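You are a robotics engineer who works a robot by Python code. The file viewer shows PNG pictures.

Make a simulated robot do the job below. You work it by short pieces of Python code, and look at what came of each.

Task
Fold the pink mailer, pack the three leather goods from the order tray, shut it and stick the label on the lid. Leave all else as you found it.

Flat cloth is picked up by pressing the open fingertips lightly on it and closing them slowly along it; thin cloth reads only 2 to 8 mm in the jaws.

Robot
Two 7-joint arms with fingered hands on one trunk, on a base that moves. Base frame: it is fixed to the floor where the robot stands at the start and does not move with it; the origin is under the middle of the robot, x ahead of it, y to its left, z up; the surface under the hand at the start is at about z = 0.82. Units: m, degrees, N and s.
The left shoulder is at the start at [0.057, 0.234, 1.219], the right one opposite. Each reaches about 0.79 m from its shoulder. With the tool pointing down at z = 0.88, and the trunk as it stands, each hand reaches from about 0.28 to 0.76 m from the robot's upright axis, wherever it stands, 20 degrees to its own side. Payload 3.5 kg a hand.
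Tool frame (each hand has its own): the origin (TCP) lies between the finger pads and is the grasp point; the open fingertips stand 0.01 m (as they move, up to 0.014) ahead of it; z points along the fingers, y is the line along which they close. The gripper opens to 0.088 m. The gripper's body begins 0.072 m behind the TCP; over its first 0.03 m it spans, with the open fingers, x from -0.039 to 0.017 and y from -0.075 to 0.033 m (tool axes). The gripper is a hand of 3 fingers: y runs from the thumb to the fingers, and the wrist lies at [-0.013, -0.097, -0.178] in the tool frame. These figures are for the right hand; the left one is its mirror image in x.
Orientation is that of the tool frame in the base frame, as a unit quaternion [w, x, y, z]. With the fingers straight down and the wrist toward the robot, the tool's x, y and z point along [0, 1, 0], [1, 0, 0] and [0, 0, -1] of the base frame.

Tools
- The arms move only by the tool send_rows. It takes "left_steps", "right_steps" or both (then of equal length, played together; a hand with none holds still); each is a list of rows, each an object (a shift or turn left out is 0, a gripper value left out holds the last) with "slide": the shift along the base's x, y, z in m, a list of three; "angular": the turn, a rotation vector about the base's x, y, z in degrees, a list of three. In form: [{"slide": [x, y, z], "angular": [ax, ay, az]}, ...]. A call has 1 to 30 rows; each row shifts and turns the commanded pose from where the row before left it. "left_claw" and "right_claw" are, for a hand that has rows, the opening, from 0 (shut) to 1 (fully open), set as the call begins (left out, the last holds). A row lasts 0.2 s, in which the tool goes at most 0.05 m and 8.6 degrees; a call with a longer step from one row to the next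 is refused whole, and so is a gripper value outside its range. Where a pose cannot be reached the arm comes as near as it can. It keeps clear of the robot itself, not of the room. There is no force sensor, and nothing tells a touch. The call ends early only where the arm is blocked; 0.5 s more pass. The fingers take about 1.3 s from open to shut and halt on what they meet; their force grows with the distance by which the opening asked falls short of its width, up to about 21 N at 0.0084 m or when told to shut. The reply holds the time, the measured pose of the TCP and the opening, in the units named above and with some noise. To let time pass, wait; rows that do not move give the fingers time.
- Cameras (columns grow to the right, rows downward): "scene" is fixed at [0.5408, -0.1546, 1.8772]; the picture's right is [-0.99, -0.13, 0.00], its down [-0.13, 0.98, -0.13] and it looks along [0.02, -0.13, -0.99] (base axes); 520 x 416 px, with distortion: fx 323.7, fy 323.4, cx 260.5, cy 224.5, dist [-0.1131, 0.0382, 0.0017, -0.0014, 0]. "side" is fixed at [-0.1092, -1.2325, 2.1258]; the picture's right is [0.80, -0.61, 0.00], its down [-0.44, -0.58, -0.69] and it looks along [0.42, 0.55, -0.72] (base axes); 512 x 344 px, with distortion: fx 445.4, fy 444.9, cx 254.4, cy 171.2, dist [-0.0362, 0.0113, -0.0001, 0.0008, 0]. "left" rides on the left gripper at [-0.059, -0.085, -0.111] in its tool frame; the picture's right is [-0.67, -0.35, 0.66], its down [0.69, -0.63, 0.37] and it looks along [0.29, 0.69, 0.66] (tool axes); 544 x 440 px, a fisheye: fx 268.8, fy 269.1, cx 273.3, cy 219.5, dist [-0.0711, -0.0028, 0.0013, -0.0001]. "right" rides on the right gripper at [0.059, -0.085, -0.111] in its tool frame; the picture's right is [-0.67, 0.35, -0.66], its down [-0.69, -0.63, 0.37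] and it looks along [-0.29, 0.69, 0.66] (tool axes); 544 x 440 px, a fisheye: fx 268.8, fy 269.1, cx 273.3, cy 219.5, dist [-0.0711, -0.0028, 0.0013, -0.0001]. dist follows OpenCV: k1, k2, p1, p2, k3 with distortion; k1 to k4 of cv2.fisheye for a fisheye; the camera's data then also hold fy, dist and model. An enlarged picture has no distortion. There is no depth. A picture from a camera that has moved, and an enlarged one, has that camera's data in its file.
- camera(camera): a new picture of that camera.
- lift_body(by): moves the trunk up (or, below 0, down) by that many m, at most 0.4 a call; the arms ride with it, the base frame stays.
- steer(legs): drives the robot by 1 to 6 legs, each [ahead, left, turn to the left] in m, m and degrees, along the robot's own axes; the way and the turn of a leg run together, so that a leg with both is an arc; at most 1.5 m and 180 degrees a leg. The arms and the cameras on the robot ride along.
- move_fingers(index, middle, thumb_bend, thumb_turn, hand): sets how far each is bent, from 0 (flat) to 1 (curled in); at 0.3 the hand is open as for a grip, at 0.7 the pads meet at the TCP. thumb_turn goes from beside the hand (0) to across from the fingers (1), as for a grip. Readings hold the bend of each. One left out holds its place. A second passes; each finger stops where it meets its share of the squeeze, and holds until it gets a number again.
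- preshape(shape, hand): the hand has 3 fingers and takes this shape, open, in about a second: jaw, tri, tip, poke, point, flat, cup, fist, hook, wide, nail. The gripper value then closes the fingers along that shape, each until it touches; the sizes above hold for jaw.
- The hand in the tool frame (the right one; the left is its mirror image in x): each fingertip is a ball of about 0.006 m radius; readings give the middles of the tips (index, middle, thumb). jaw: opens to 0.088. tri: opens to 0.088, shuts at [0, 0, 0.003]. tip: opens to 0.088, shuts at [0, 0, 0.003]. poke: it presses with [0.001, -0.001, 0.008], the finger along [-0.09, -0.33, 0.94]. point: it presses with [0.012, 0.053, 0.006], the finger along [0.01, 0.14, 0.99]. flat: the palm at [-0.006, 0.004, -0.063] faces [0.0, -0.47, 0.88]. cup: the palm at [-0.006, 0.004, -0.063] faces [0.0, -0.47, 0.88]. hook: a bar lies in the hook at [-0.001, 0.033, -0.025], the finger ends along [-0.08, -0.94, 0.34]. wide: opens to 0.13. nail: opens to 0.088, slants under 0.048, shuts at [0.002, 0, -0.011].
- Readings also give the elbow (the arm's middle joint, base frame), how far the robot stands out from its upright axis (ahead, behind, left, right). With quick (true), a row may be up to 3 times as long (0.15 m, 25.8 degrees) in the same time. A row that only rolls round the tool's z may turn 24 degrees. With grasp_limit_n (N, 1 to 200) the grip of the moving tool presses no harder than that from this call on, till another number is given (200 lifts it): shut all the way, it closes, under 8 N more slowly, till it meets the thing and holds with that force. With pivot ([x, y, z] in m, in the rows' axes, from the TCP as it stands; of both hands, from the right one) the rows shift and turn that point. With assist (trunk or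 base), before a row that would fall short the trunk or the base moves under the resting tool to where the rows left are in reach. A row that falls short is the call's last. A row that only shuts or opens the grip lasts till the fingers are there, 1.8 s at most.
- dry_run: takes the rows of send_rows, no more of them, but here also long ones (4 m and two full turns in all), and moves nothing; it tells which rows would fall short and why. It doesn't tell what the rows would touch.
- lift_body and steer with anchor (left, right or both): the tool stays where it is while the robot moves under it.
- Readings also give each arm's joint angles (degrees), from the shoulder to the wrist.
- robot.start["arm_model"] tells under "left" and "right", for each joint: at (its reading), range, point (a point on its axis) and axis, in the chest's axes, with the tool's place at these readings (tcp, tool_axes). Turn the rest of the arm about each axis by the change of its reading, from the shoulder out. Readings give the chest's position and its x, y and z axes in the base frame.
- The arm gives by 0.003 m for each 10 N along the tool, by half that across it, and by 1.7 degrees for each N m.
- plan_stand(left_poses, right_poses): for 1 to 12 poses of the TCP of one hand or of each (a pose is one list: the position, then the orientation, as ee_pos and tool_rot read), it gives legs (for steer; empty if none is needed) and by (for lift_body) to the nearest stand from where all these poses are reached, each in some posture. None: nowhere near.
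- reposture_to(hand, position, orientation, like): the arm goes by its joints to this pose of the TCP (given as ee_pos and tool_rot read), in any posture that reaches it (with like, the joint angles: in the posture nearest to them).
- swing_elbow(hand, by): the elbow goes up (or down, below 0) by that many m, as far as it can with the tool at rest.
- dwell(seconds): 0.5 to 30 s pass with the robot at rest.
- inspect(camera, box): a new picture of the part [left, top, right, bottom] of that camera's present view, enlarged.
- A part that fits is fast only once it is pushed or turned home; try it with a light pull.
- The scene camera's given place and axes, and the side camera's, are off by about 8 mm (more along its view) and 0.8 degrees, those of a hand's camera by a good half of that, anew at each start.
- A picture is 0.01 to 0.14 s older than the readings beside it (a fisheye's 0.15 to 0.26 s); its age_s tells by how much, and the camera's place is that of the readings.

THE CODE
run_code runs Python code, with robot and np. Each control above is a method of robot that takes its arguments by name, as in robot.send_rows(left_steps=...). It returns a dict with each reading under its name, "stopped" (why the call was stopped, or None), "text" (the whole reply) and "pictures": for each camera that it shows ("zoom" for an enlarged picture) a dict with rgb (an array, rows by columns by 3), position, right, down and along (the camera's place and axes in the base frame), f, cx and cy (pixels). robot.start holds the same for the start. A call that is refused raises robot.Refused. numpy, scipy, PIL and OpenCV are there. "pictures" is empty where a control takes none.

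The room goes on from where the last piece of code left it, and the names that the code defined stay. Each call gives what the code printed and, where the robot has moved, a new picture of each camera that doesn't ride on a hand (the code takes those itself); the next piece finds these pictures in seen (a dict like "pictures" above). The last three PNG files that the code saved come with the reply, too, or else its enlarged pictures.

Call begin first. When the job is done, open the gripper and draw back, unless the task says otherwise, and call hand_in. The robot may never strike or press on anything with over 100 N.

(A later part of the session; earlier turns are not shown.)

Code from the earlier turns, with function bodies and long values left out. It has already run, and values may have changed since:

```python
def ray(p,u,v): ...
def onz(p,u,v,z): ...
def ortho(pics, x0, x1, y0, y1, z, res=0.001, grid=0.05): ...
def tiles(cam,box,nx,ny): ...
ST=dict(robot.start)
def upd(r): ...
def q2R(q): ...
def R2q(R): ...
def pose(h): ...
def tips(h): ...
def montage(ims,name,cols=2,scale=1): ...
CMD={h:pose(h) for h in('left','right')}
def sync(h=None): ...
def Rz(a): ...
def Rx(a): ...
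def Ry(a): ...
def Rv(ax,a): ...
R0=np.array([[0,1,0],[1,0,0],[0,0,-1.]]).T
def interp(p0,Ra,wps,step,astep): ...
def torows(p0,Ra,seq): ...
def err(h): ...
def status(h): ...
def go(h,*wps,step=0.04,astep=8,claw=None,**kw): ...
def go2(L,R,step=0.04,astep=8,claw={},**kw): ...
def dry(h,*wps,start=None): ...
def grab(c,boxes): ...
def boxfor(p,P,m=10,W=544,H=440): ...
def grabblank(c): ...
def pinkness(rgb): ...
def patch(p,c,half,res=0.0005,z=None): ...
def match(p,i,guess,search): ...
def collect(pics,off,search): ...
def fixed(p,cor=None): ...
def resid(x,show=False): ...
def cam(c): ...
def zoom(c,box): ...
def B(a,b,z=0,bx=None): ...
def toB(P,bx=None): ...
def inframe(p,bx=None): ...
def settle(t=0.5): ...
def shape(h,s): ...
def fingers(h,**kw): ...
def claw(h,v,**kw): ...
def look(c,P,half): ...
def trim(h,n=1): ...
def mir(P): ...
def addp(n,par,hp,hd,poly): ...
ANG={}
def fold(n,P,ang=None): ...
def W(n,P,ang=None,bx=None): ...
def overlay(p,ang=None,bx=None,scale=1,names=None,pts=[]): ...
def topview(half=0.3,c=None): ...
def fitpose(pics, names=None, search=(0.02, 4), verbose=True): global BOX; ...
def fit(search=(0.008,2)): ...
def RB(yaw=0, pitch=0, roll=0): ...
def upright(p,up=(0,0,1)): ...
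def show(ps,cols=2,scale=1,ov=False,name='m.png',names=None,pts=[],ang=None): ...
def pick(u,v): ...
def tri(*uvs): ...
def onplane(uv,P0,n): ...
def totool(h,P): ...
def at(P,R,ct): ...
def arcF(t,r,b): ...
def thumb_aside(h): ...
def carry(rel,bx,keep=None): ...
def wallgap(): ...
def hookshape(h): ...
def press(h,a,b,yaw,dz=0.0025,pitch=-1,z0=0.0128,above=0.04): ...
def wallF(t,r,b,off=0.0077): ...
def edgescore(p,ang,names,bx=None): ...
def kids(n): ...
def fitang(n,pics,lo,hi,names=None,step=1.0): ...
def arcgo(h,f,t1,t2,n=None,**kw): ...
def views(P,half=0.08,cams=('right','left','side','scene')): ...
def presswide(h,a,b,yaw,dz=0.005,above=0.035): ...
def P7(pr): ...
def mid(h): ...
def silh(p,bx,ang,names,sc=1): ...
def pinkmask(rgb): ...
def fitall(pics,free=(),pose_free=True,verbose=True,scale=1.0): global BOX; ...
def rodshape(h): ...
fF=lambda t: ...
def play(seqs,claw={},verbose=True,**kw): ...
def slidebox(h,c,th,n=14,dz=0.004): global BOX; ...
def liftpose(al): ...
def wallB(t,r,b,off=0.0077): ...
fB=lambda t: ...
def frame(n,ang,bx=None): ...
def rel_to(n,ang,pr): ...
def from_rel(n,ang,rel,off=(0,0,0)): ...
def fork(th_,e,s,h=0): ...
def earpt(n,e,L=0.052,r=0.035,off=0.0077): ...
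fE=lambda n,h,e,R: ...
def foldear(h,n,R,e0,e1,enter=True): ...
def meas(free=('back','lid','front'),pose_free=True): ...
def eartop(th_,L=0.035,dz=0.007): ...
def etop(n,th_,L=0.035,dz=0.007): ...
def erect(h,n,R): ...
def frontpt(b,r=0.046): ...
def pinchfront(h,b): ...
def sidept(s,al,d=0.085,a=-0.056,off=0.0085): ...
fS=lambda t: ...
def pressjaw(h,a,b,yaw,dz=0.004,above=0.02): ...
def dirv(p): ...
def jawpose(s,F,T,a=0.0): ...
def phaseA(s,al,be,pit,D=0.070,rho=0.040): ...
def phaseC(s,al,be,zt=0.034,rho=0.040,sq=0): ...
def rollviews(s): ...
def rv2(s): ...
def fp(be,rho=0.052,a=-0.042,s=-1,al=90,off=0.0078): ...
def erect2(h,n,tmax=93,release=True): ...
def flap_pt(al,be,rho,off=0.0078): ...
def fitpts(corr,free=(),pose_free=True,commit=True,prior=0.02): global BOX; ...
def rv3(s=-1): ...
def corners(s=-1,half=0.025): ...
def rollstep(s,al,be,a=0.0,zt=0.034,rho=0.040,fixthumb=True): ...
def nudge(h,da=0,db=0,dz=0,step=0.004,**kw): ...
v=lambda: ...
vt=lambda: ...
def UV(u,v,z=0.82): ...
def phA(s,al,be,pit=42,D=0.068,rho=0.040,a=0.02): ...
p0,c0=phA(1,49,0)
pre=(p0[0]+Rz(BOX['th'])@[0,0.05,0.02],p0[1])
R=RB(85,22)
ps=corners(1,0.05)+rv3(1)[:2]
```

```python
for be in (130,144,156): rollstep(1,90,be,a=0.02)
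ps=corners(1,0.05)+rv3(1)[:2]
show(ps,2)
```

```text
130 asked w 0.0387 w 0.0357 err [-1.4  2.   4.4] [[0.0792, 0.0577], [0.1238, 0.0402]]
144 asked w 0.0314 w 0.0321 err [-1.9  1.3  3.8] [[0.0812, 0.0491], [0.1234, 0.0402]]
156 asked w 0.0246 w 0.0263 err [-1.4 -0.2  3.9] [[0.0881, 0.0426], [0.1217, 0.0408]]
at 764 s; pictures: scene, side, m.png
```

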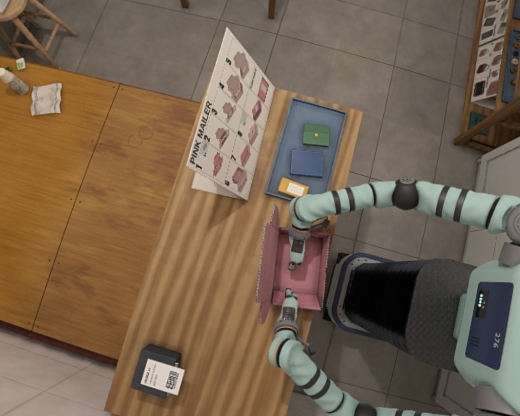

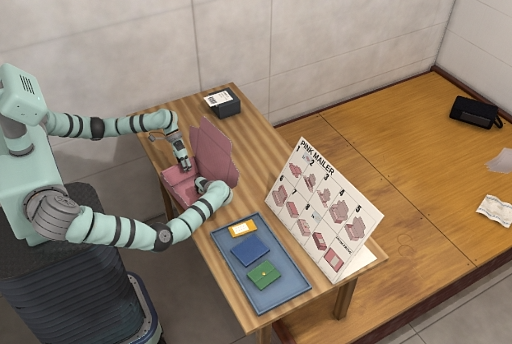

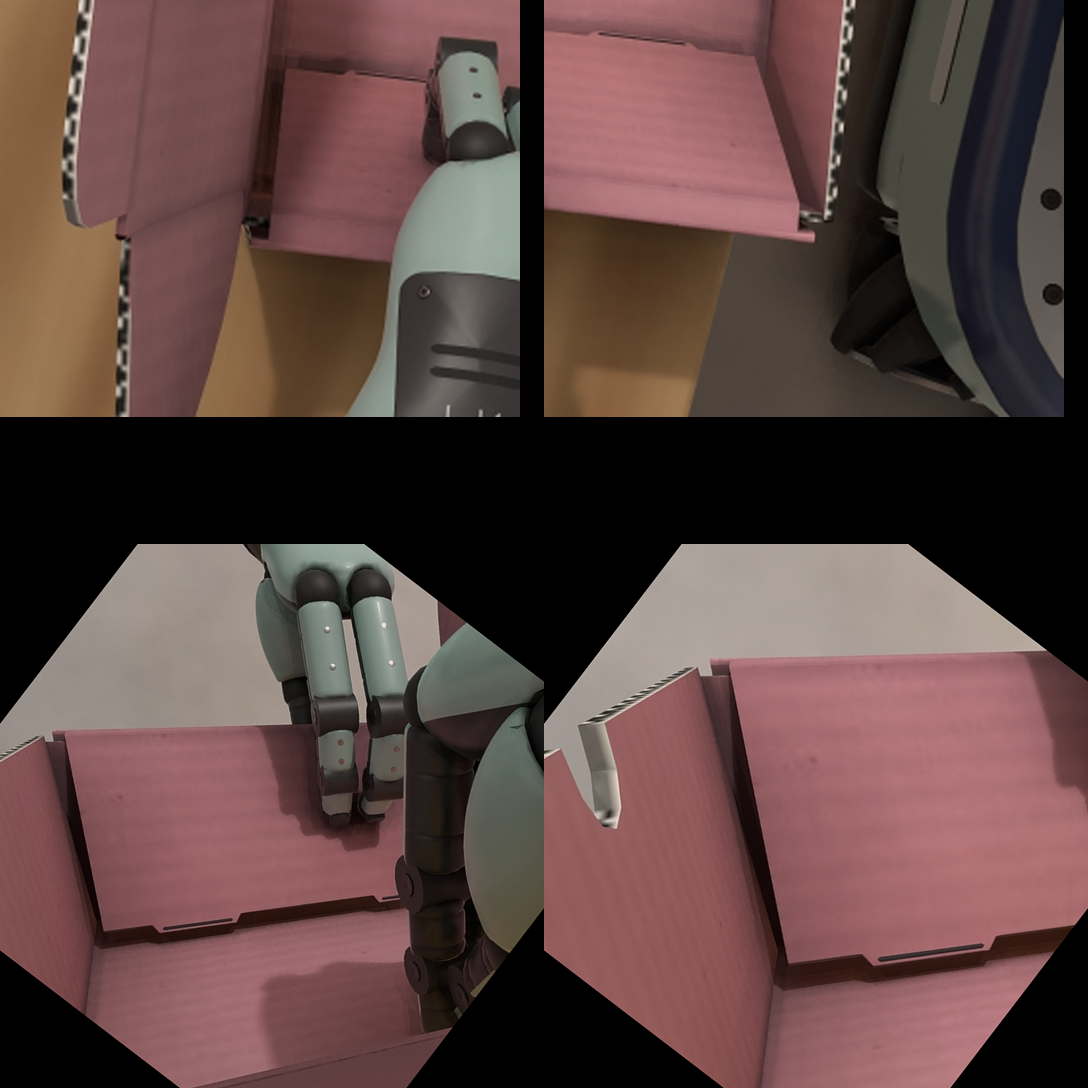

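```python
for be in (166,175): rollstep(1,90.5,be,a=0.02,zt=0.028,rho=0.045)
vtL=lambda:[upright(look('right',B(-0.035,0.105,0.008),0.03))]
ps=corners(1,0.05)+rv3(1)[:1]+vtL()
show(ps,2)
```

```text
166 asked w 0.0199 w 0.0223 err [-1.7 -1.1  6.2] [[0.0909, 0.0356], [0.1214, 0.0372]]
175 asked w 0.0136 w 0.0214 err [-3.2 -5.1  8.3] [[0.0913, 0.035], [0.1208, 0.0392]]
at 768 s; pictures: scene, side, m.png
```

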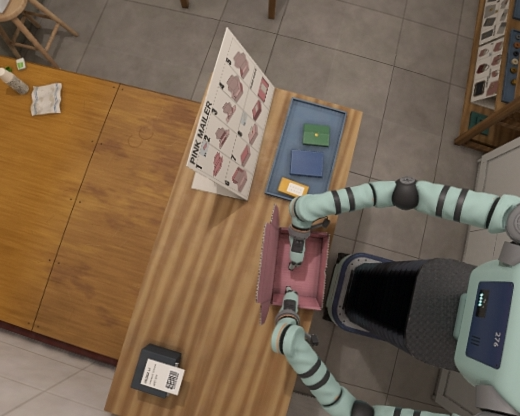

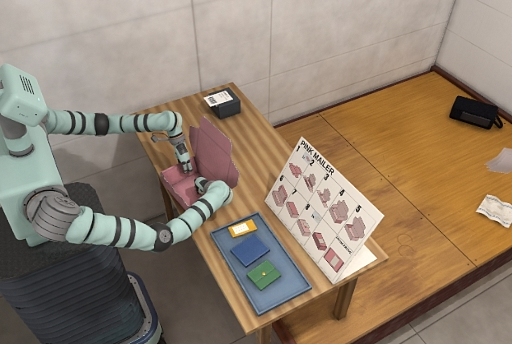

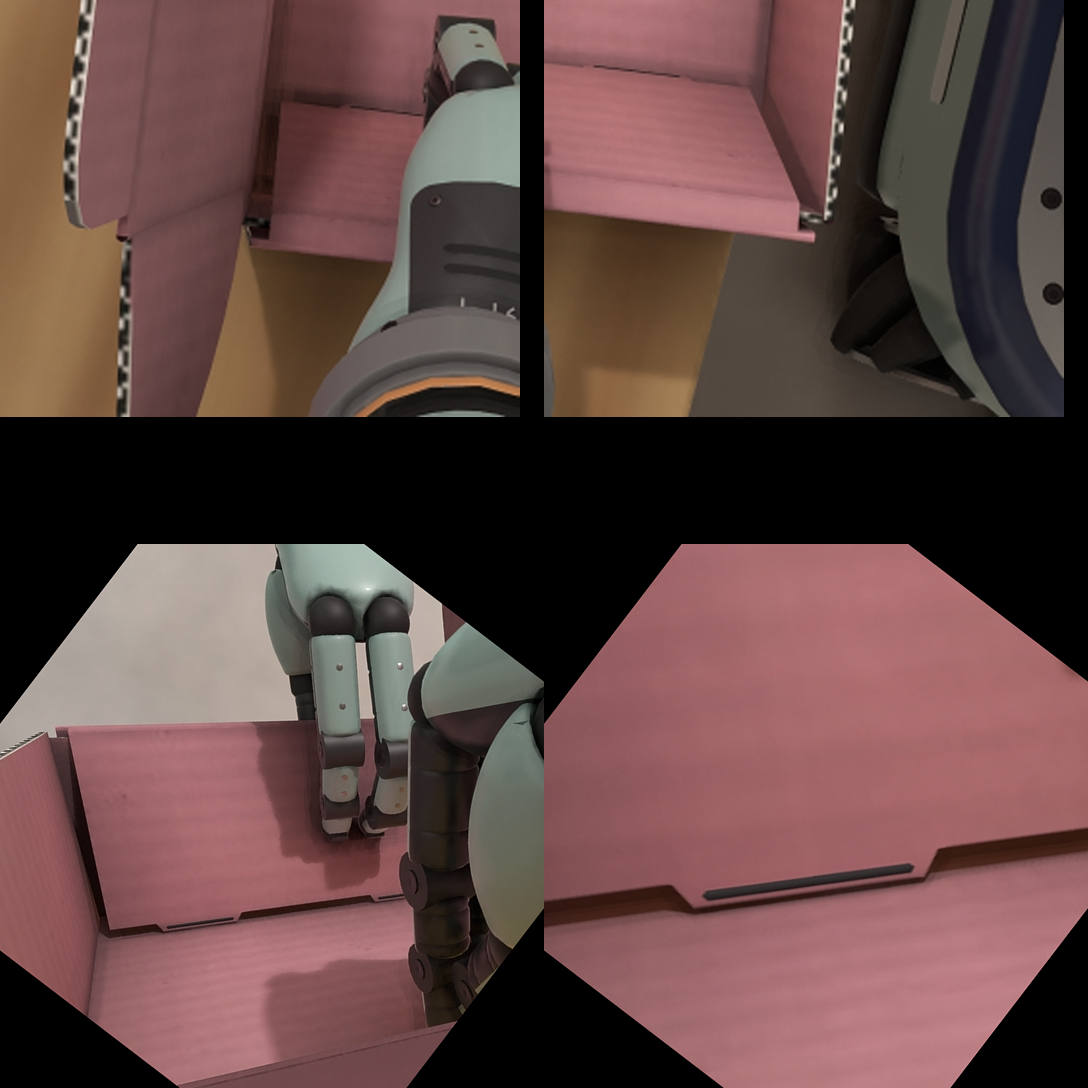

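```python
nudge('left',db=-0.003,dz=0.006,step=0.002); settle(0.7); print(ST['left_gripper_width'],err('left')[0].round(1),toB(tips('left')).round(4).tolist())
a=vtL()
nudge('left',dz=0.004,step=0.002); settle(0.7); print(ST['left_gripper_width'],err('left')[0].round(1),toB(tips('left')).round(4).tolist())
ps=corners(1,0.05)+a+vtL()
show(ps,2)
```

```text
0.0203 [-1.1 -1.6  2.8] [[0.0133, 0.0918, 0.0354], [0.0279, 0.091, 0.0344], [0.018, 0.1189, 0.039]]
0.0195 [-1.8  0.7 -0. ] [[0.0134, 0.0942, 0.0354], [0.0275, 0.0923, 0.0356], [0.0172, 0.1212, 0.0403]]
at 772 s; pictures: scene, side, m.png
```

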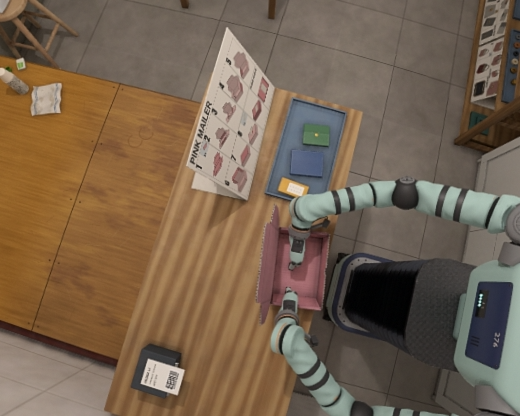

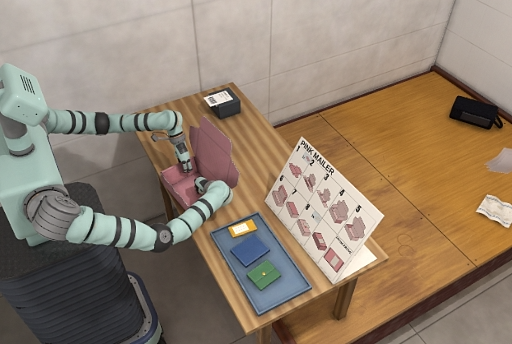

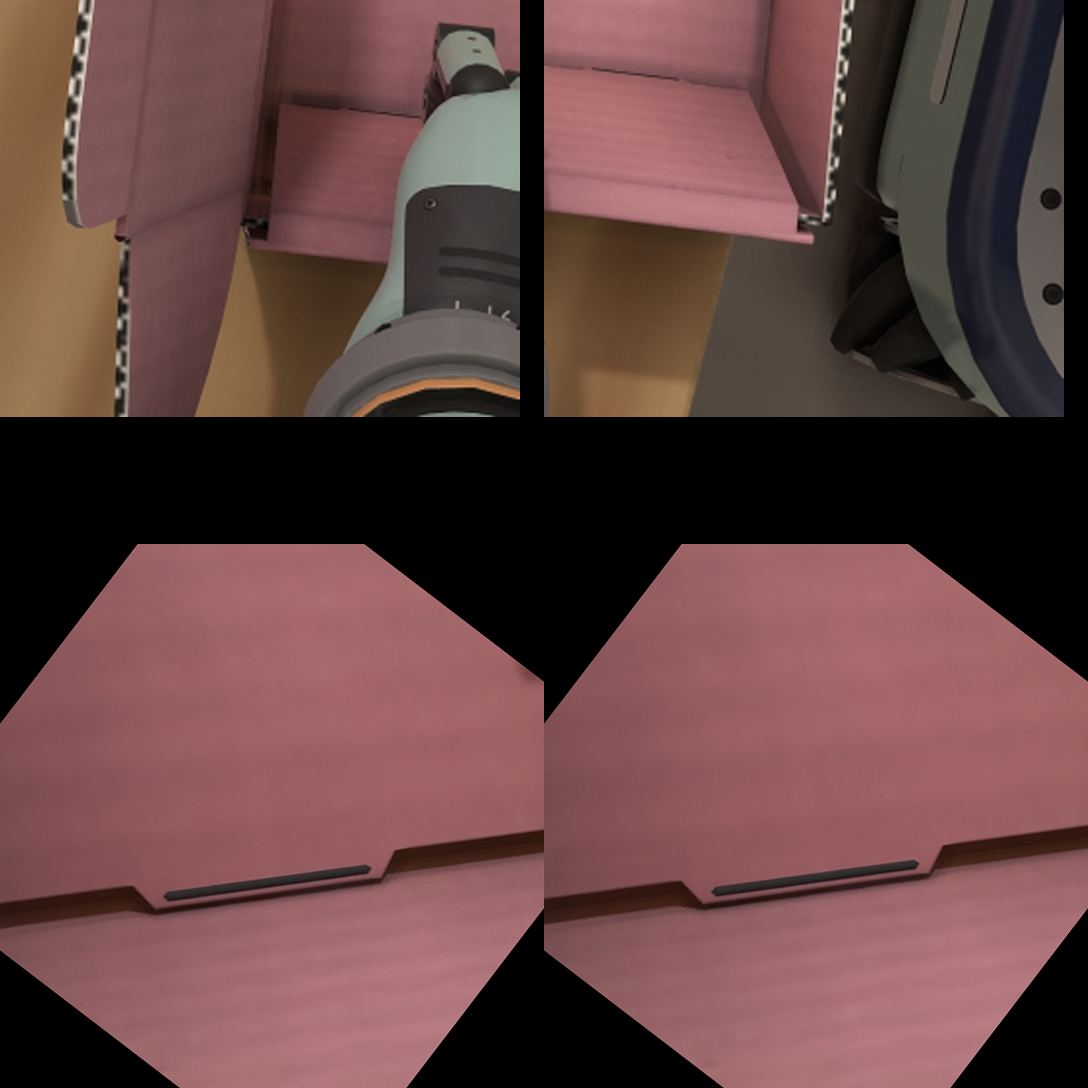

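```python
ps=[look('scene',B(0.0,0.1,0.06),0.085),upright(look('right',B(-0.045,0.10,0.035),0.05)),look('side',B(0,0.11,0.04),0.085),upright(look('left',B(-0.06,0.115,0.04),0.05))]
show(ps,2,name='a.png'); ANG.update(sideL=89,spineL=92,innerL=64,earFL=90,earBL=90,back=87,front=87)
show(ps,2,ov=True,names=['base','front','sideL','spineL','innerL'])
```

```text
at 772 s; pictures: a.png, m.png
```

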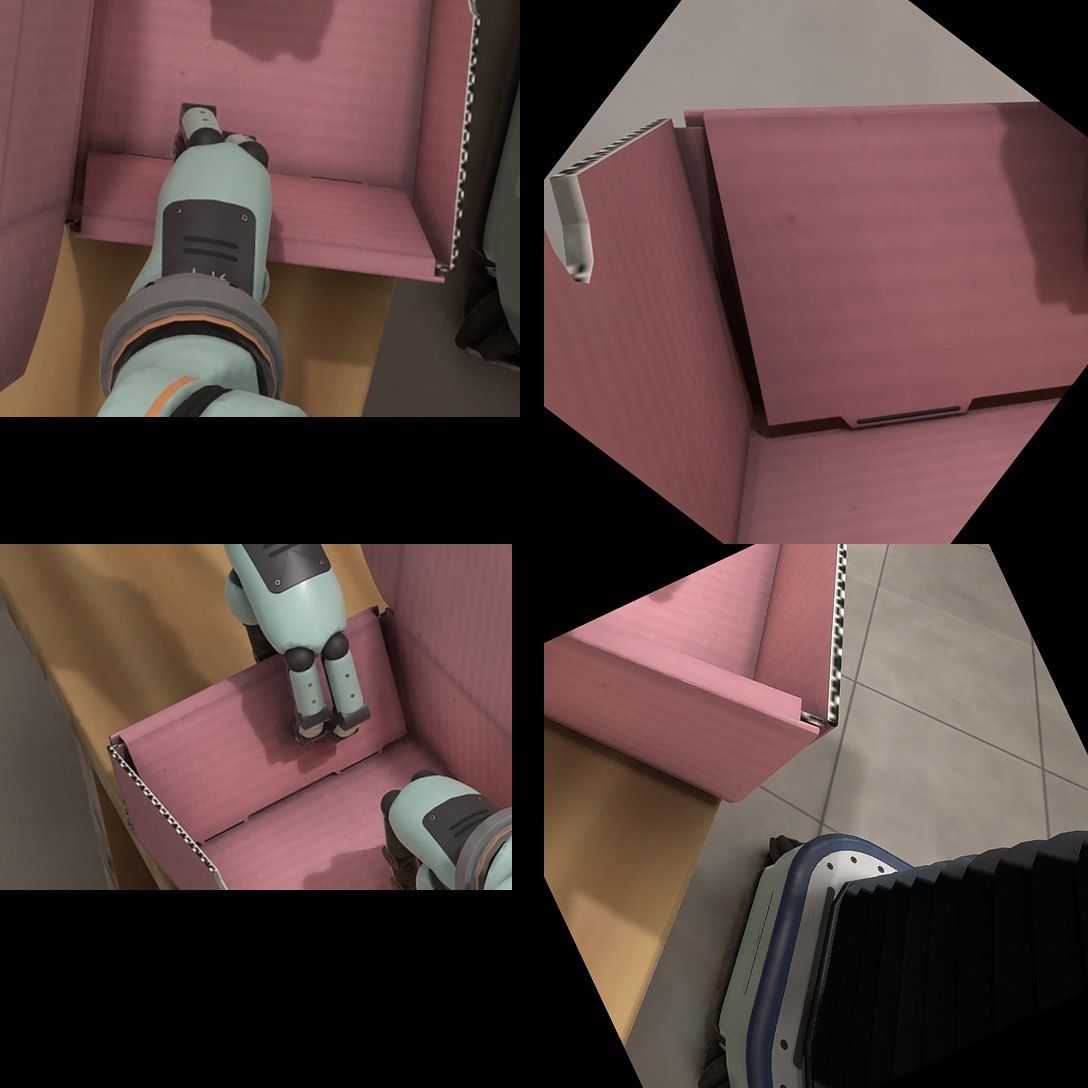

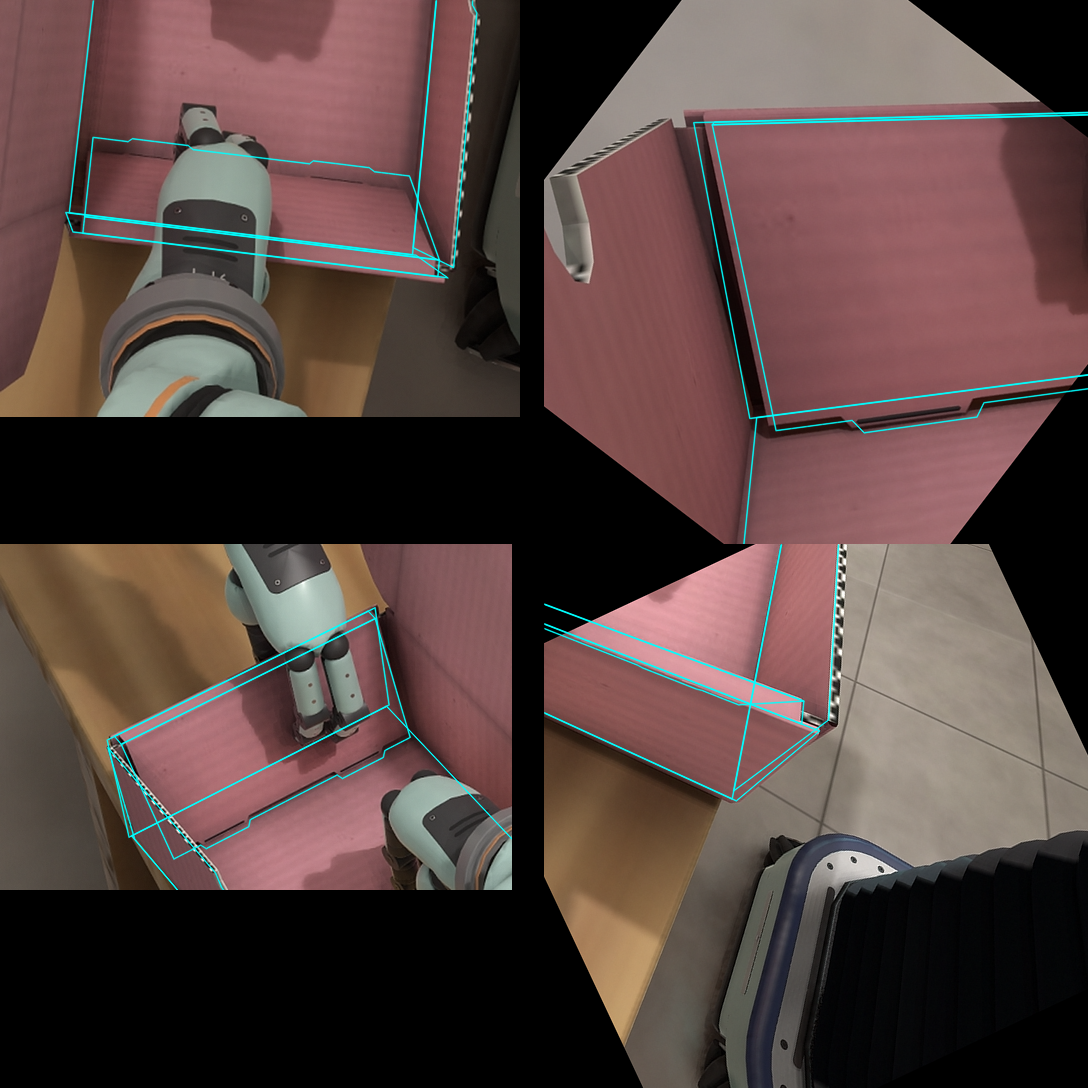

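```python
def pC(s,al,be,a,zt,rho): 
    T=np.array([0.1155,0.001])+zt*dirv(al)+0.0075*dirv(al-90); return jawpose(s,flap_pt(al,be,rho,0.0075),T,a)
claw('left',0.40,verbose=False); settle(0.5)
pr,c_=pC(1,88,146,0.02,0.022,0.057); print(c_,toB(pr[0]))
go('left',pr,claw=max(c_,0.42),step=0.005,astep=4,verbose=False); trim('left'); print(ST['left_gripper_width'],err('left')[0].round(1),toB(tips('left')).round(4).tolist())
a=[upright(look('right',B(0,0.10,0.03),0.085))]
for be in (158,166,174): rollstep(1,90,be,a=0.02,zt=0.022,rho=0.053,fixthumb=False); settle(0.5)
print(ST['left_gripper_width'],err('left')[0].round(1),toB(tips('left')).round(4).tolist())
ps=a+corners(1,0.05)[1:]+[upright(look('right',B(0,0.10,0.03),0.085))]+vtL()
show(ps,2)
```

```text
0.44656449841559764 [0.02       0.09905346 0.0304411 ]
0.0409 [ 0.1  0.5 -0.9] [[0.0147, 0.0714, 0.0311], [0.0285, 0.0719, 0.0305], [0.0206, 0.1243, 0.0222]]
158 asked w 0.0283 w 0.0332 err [-0.6 -0.  -2.6] [[0.0804, 0.0235], [0.122, 0.0229]]
166 asked w 0.0219 w 0.0236 err [-0.7  0.3  0. ] [[0.0886, 0.0221], [0.1214, 0.0236]]
174 asked w 0.0154 w 0.0212 err [-0.8 -2.3  1.8] [[0.0912, 0.0216], [0.1209, 0.0259]]
0.0218 [-0.9 -2.2  1.7] [[0.0134, 0.0913, 0.0215], [0.0286, 0.0911, 0.0207], [0.0189, 0.121, 0.0258]]
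at 780 s; pictures: scene, side, m.png
```

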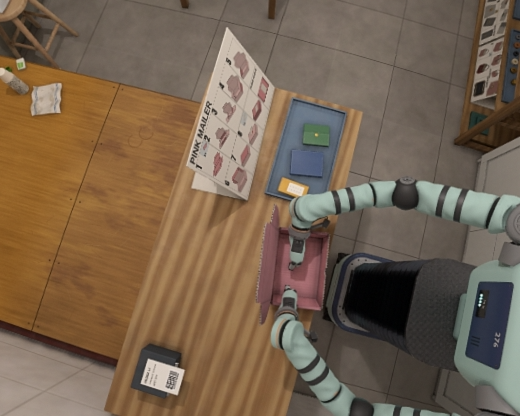

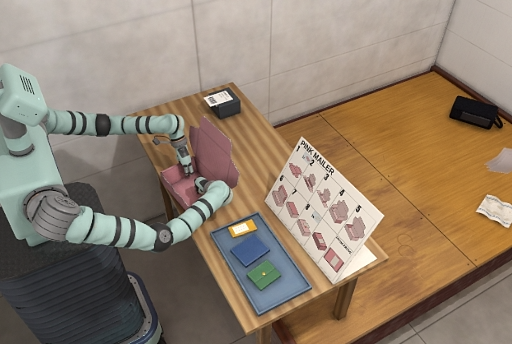

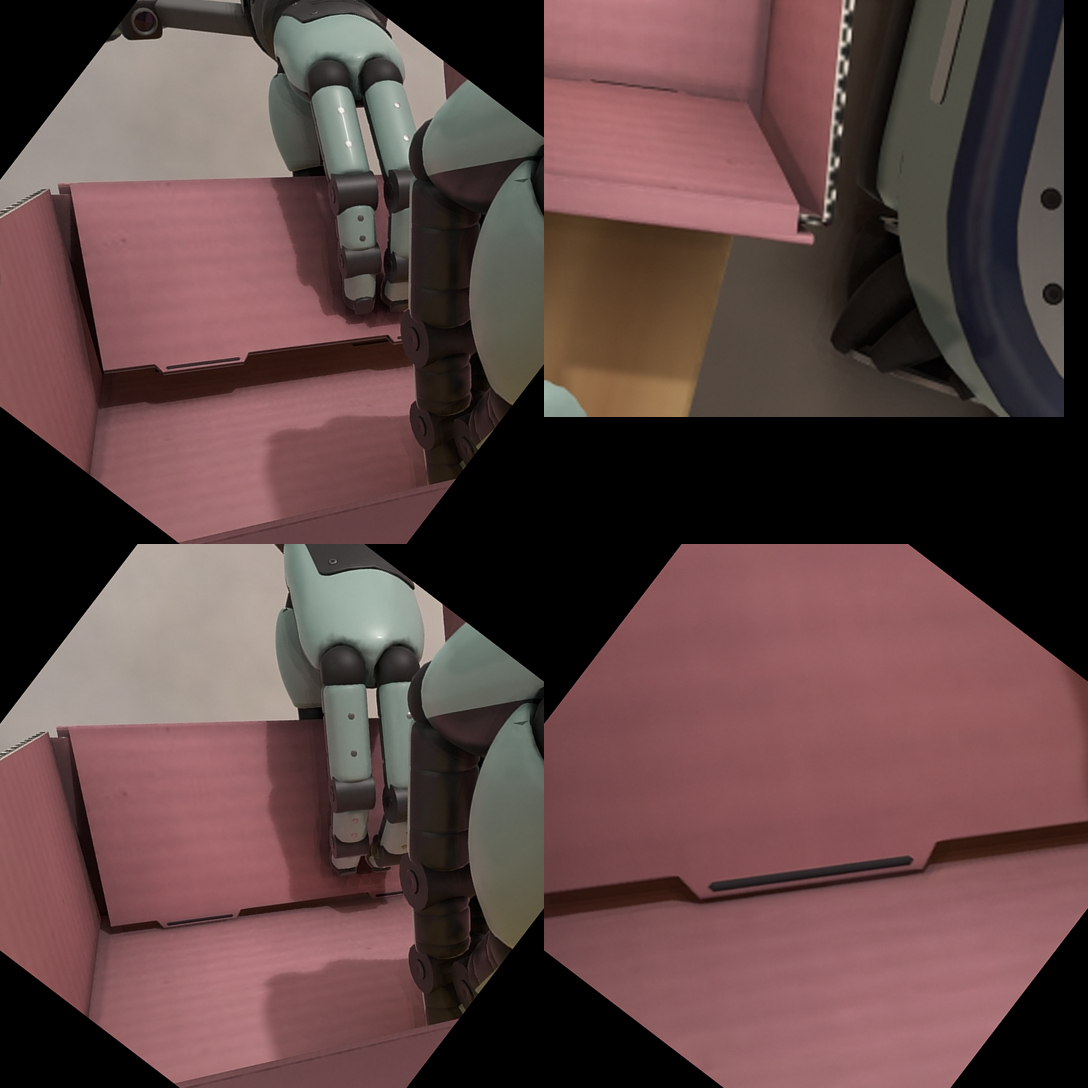

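```python
nudge('left',db=-0.001,dz=0.004,step=0.002)
claw('left',0.08,verbose=False); settle(0.7); print(ST['left_gripper_width'],err('left')[0].round(1),toB(tips('left')).round(4).tolist())
ps=corners(1,0.05)+[upright(look('right',B(0,0.10,0.03),0.085))]+vtL()
show(ps,2)
```

```text
0.0186 [-0.6 -0.1 -1.4] [[0.0146, 0.0931, 0.0225], [0.0273, 0.092, 0.0222], [0.0185, 0.1198, 0.027]]
at 783 s; pictures: scene, side, m.png
```

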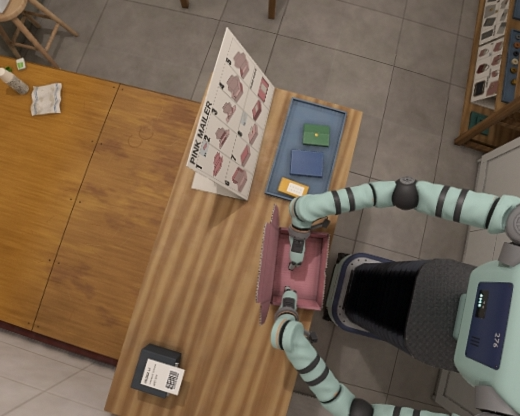

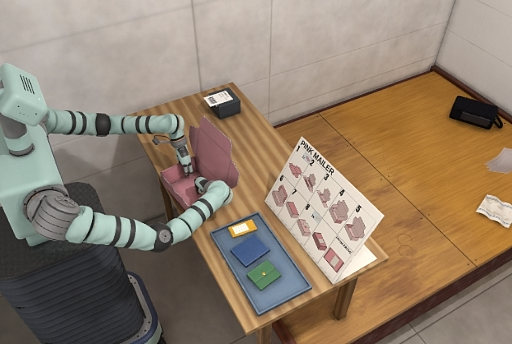

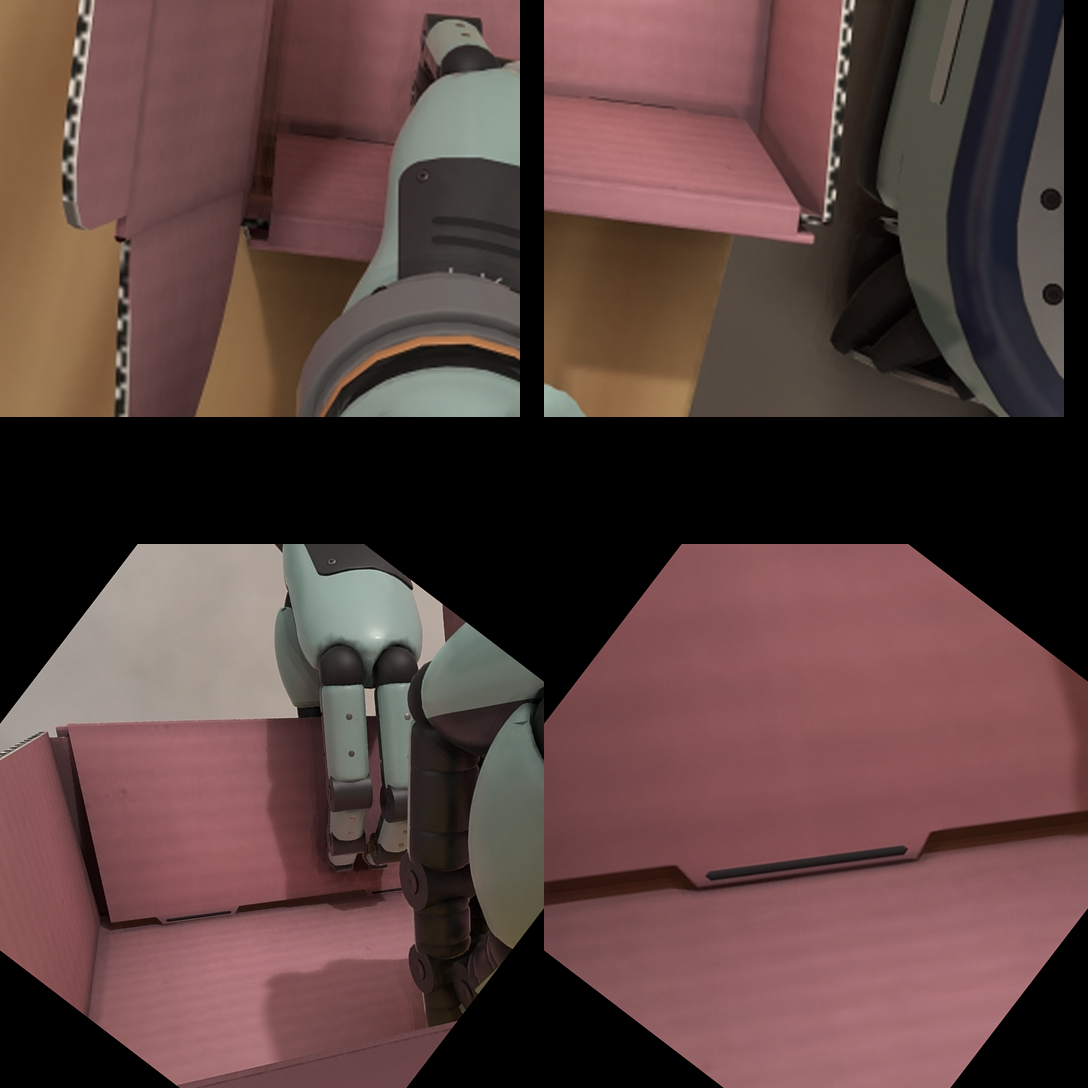

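```python
claw('left',0.0,verbose=False)
for i in range(3):
    nudge('left',db=0.002,dz=0.0015,step=0.002); settle(0.5); print(ST['left_gripper_width'],err('left')[0].round(1),toB(tips('left')).round(4).tolist())
    if ST['left_gripper_width']<0.0105: break
ps=corners(1,0.05)+[upright(look('right',B(0,0.10,0.03),0.085))]+vtL()
show(ps,2)
```

```text
0.0181 [ 0.1  1.7 -2.7] [[0.0148, 0.0977, 0.0224], [0.0295, 0.0971, 0.0223], [0.0198, 0.1212, 0.0279]]
0.0089 [ 1.7  1.4 -2. ] [[0.0162, 0.1037, 0.0244], [0.0293, 0.1029, 0.0251], [0.022, 0.1199, 0.0294]]
at 786 s; pictures: scene, side, m.png
```

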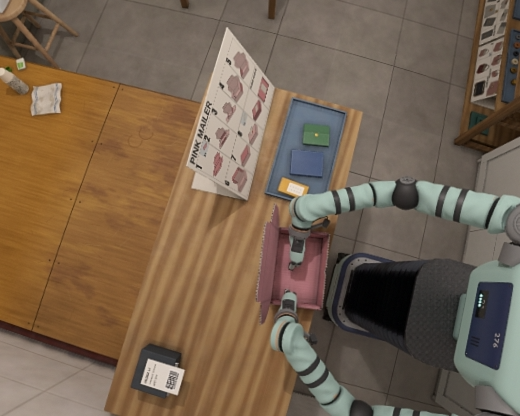

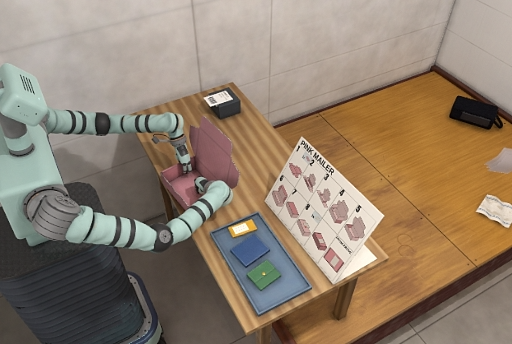

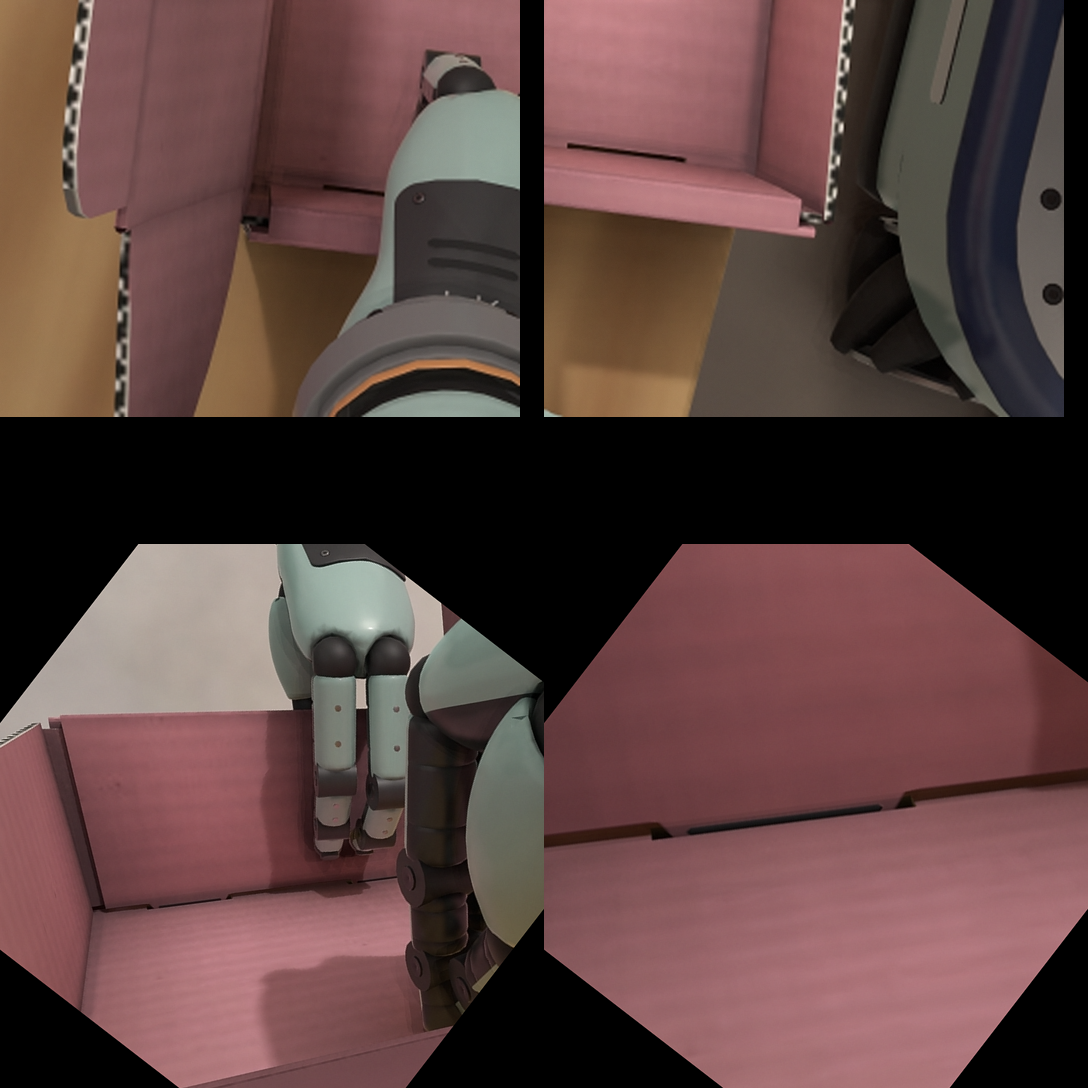

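```python
nudge('left',dz=-0.005,step=0.002); claw('left',0.45,verbose=False); settle(1.0)
a=vtL()
go('left',(CMD['left'][0]+[0,0,0.085],None),(B(-0.02,0.20,0.17),RB(-70,10)),step=0.025,verbose=False)
go('right',(B(0.012,-0.015,0.06),None),step=0.015,verbose=False); settle(1.0)
ps=corners(1,0.05)+a+[upright(look('right',B(0,0.10,0.03),0.085))]
show(ps,2)
```

```text
at 795 s; pictures: scene, side, m.png
```

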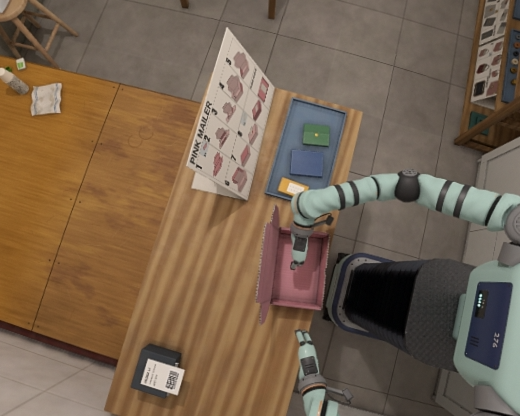

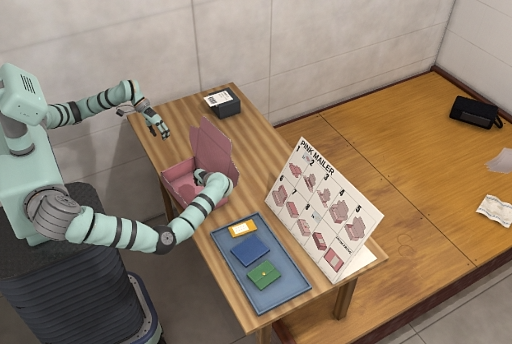

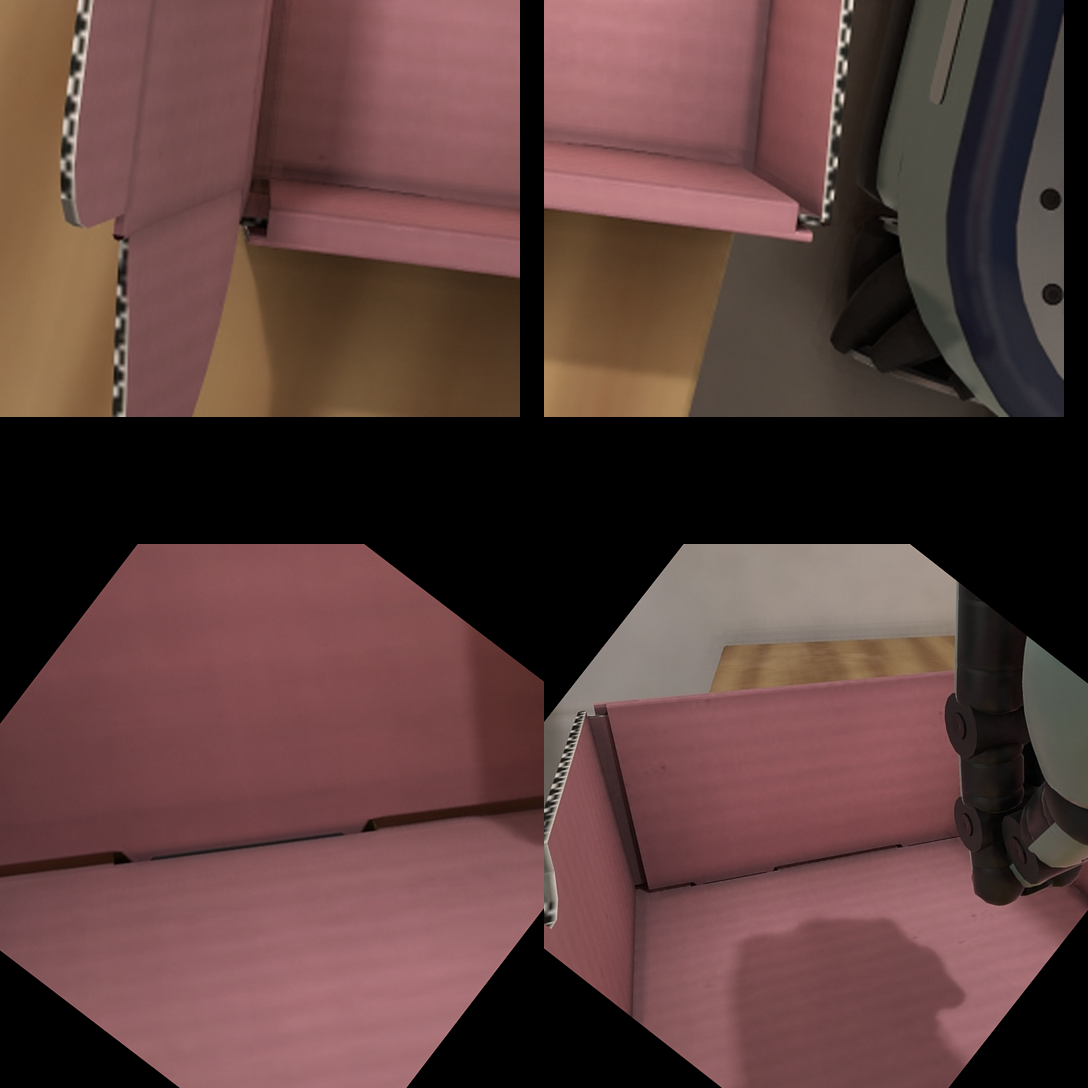

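```python
ANG.update(sideL=90,spineL=90,innerL=90,earFL=90,earBL=90)
go('right',(B(0.0,-0.03,0.13),RB(80,15)),(B(-0.04,-0.22,0.17),RB(50,5)),verbose=False)
go('left',(B(0.0,0.03,0.14),RB(-85,22)),(B(0.012,0.015,0.02),RB(-85,22)),step=0.03,verbose=False)
ps=[upright(look('left',B(-0.035,-0.105,0.008),0.03)),upright(look('left',B(0,-0.10,0.03),0.085)),upright(look('left',B(-0.07,-0.11,0.064),0.025)),look('scene',B(0,0,0.03),0.15)]
show(ps,2)
```

```text
at 800 s; pictures: scene, side, m.png
```

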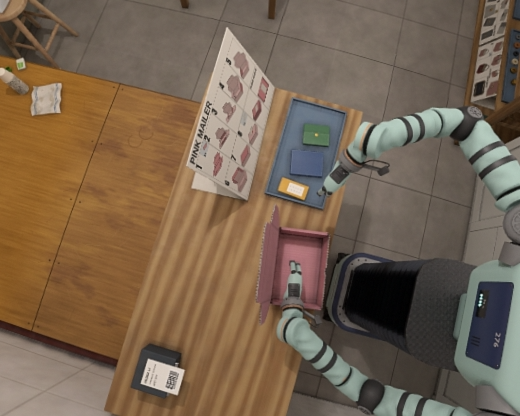

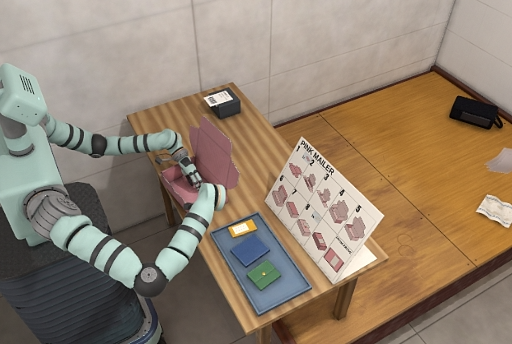

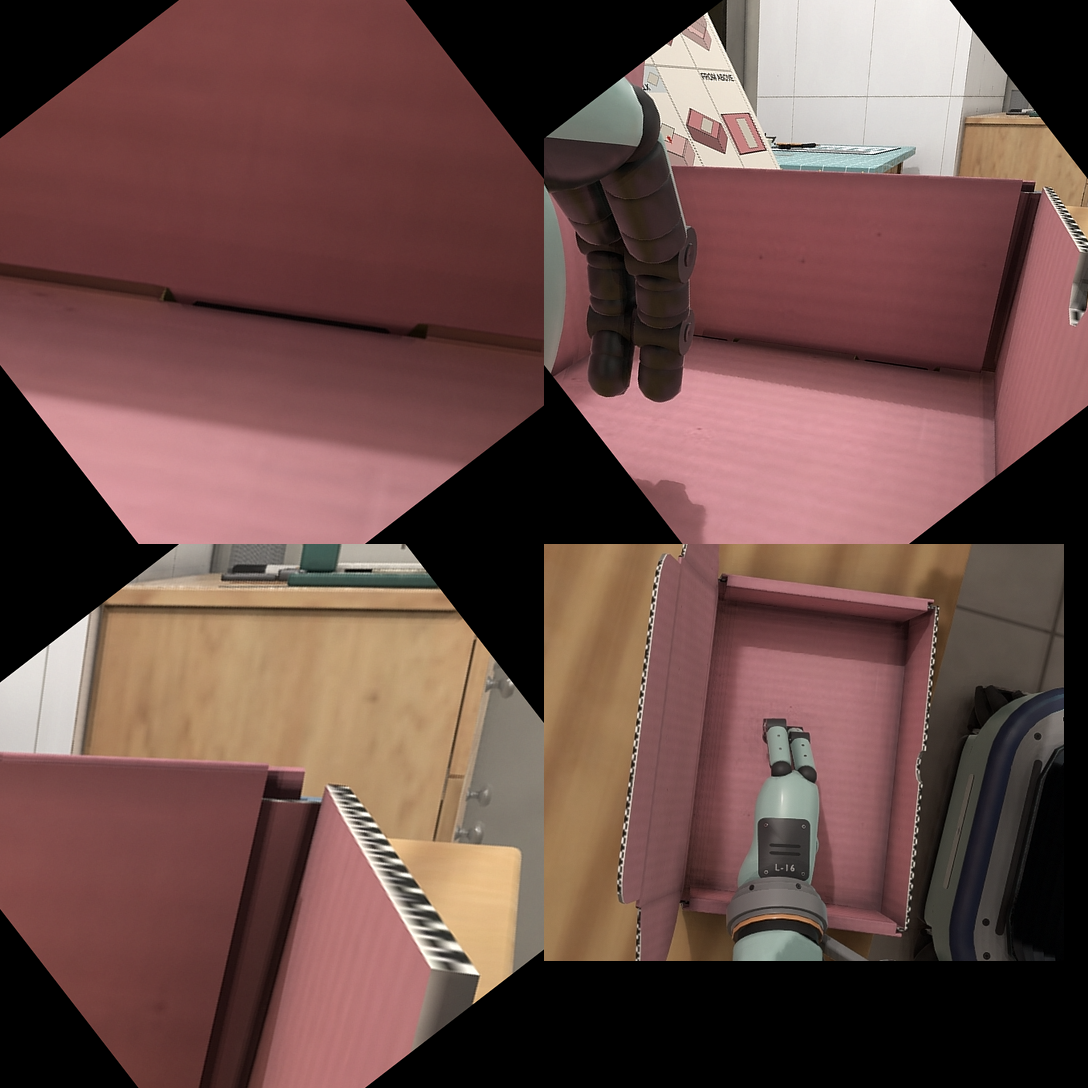

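```python
go('left',(B(0.0,0.03,0.14),RB(-85,22)),(B(-0.05,0.20,0.18),RB(-50,5)),step=0.03,verbose=False)
def RW(yaw=0,pitch=0,roll=0): return Rz(yaw)@Rx(roll)@Ry(-pitch)@R0
print(dry('right',((0.40,-0.45,0.98),RW(0,0))))
go('right',((0.38,-0.44,0.99),RW(10,0)),claw=1.0)
ps=[look('scene',(0.415,-0.53,0.83),0.17),look('side',(0.415,-0.53,0.83),0.13),upright(look('right',(0.43,-0.48,0.83),0.1)),look('side',(0.62,-0.6,0.93),0.17)]
show(ps,2)
```

```text
every row is in reach
right fingertips at the last pose, as now bent (base frame): [[0.401, -0.444, 0.976], [0.403, -0.459, 0.976], [0.403, -0.451, 0.978]]
right pos [ 0.3786 -0.4378  0.9871] err mm [-1.4  2.2 -2.9] deg [-0.1  0.1 -0. ] w 0.0815 bend [0.3, 0.3, 0.36, 0.97] q [48.5, 71.6, -38.4, 107.3, 85.8, -72.7, 47.0]
at 806 s; pictures: scene, side, m.png
```

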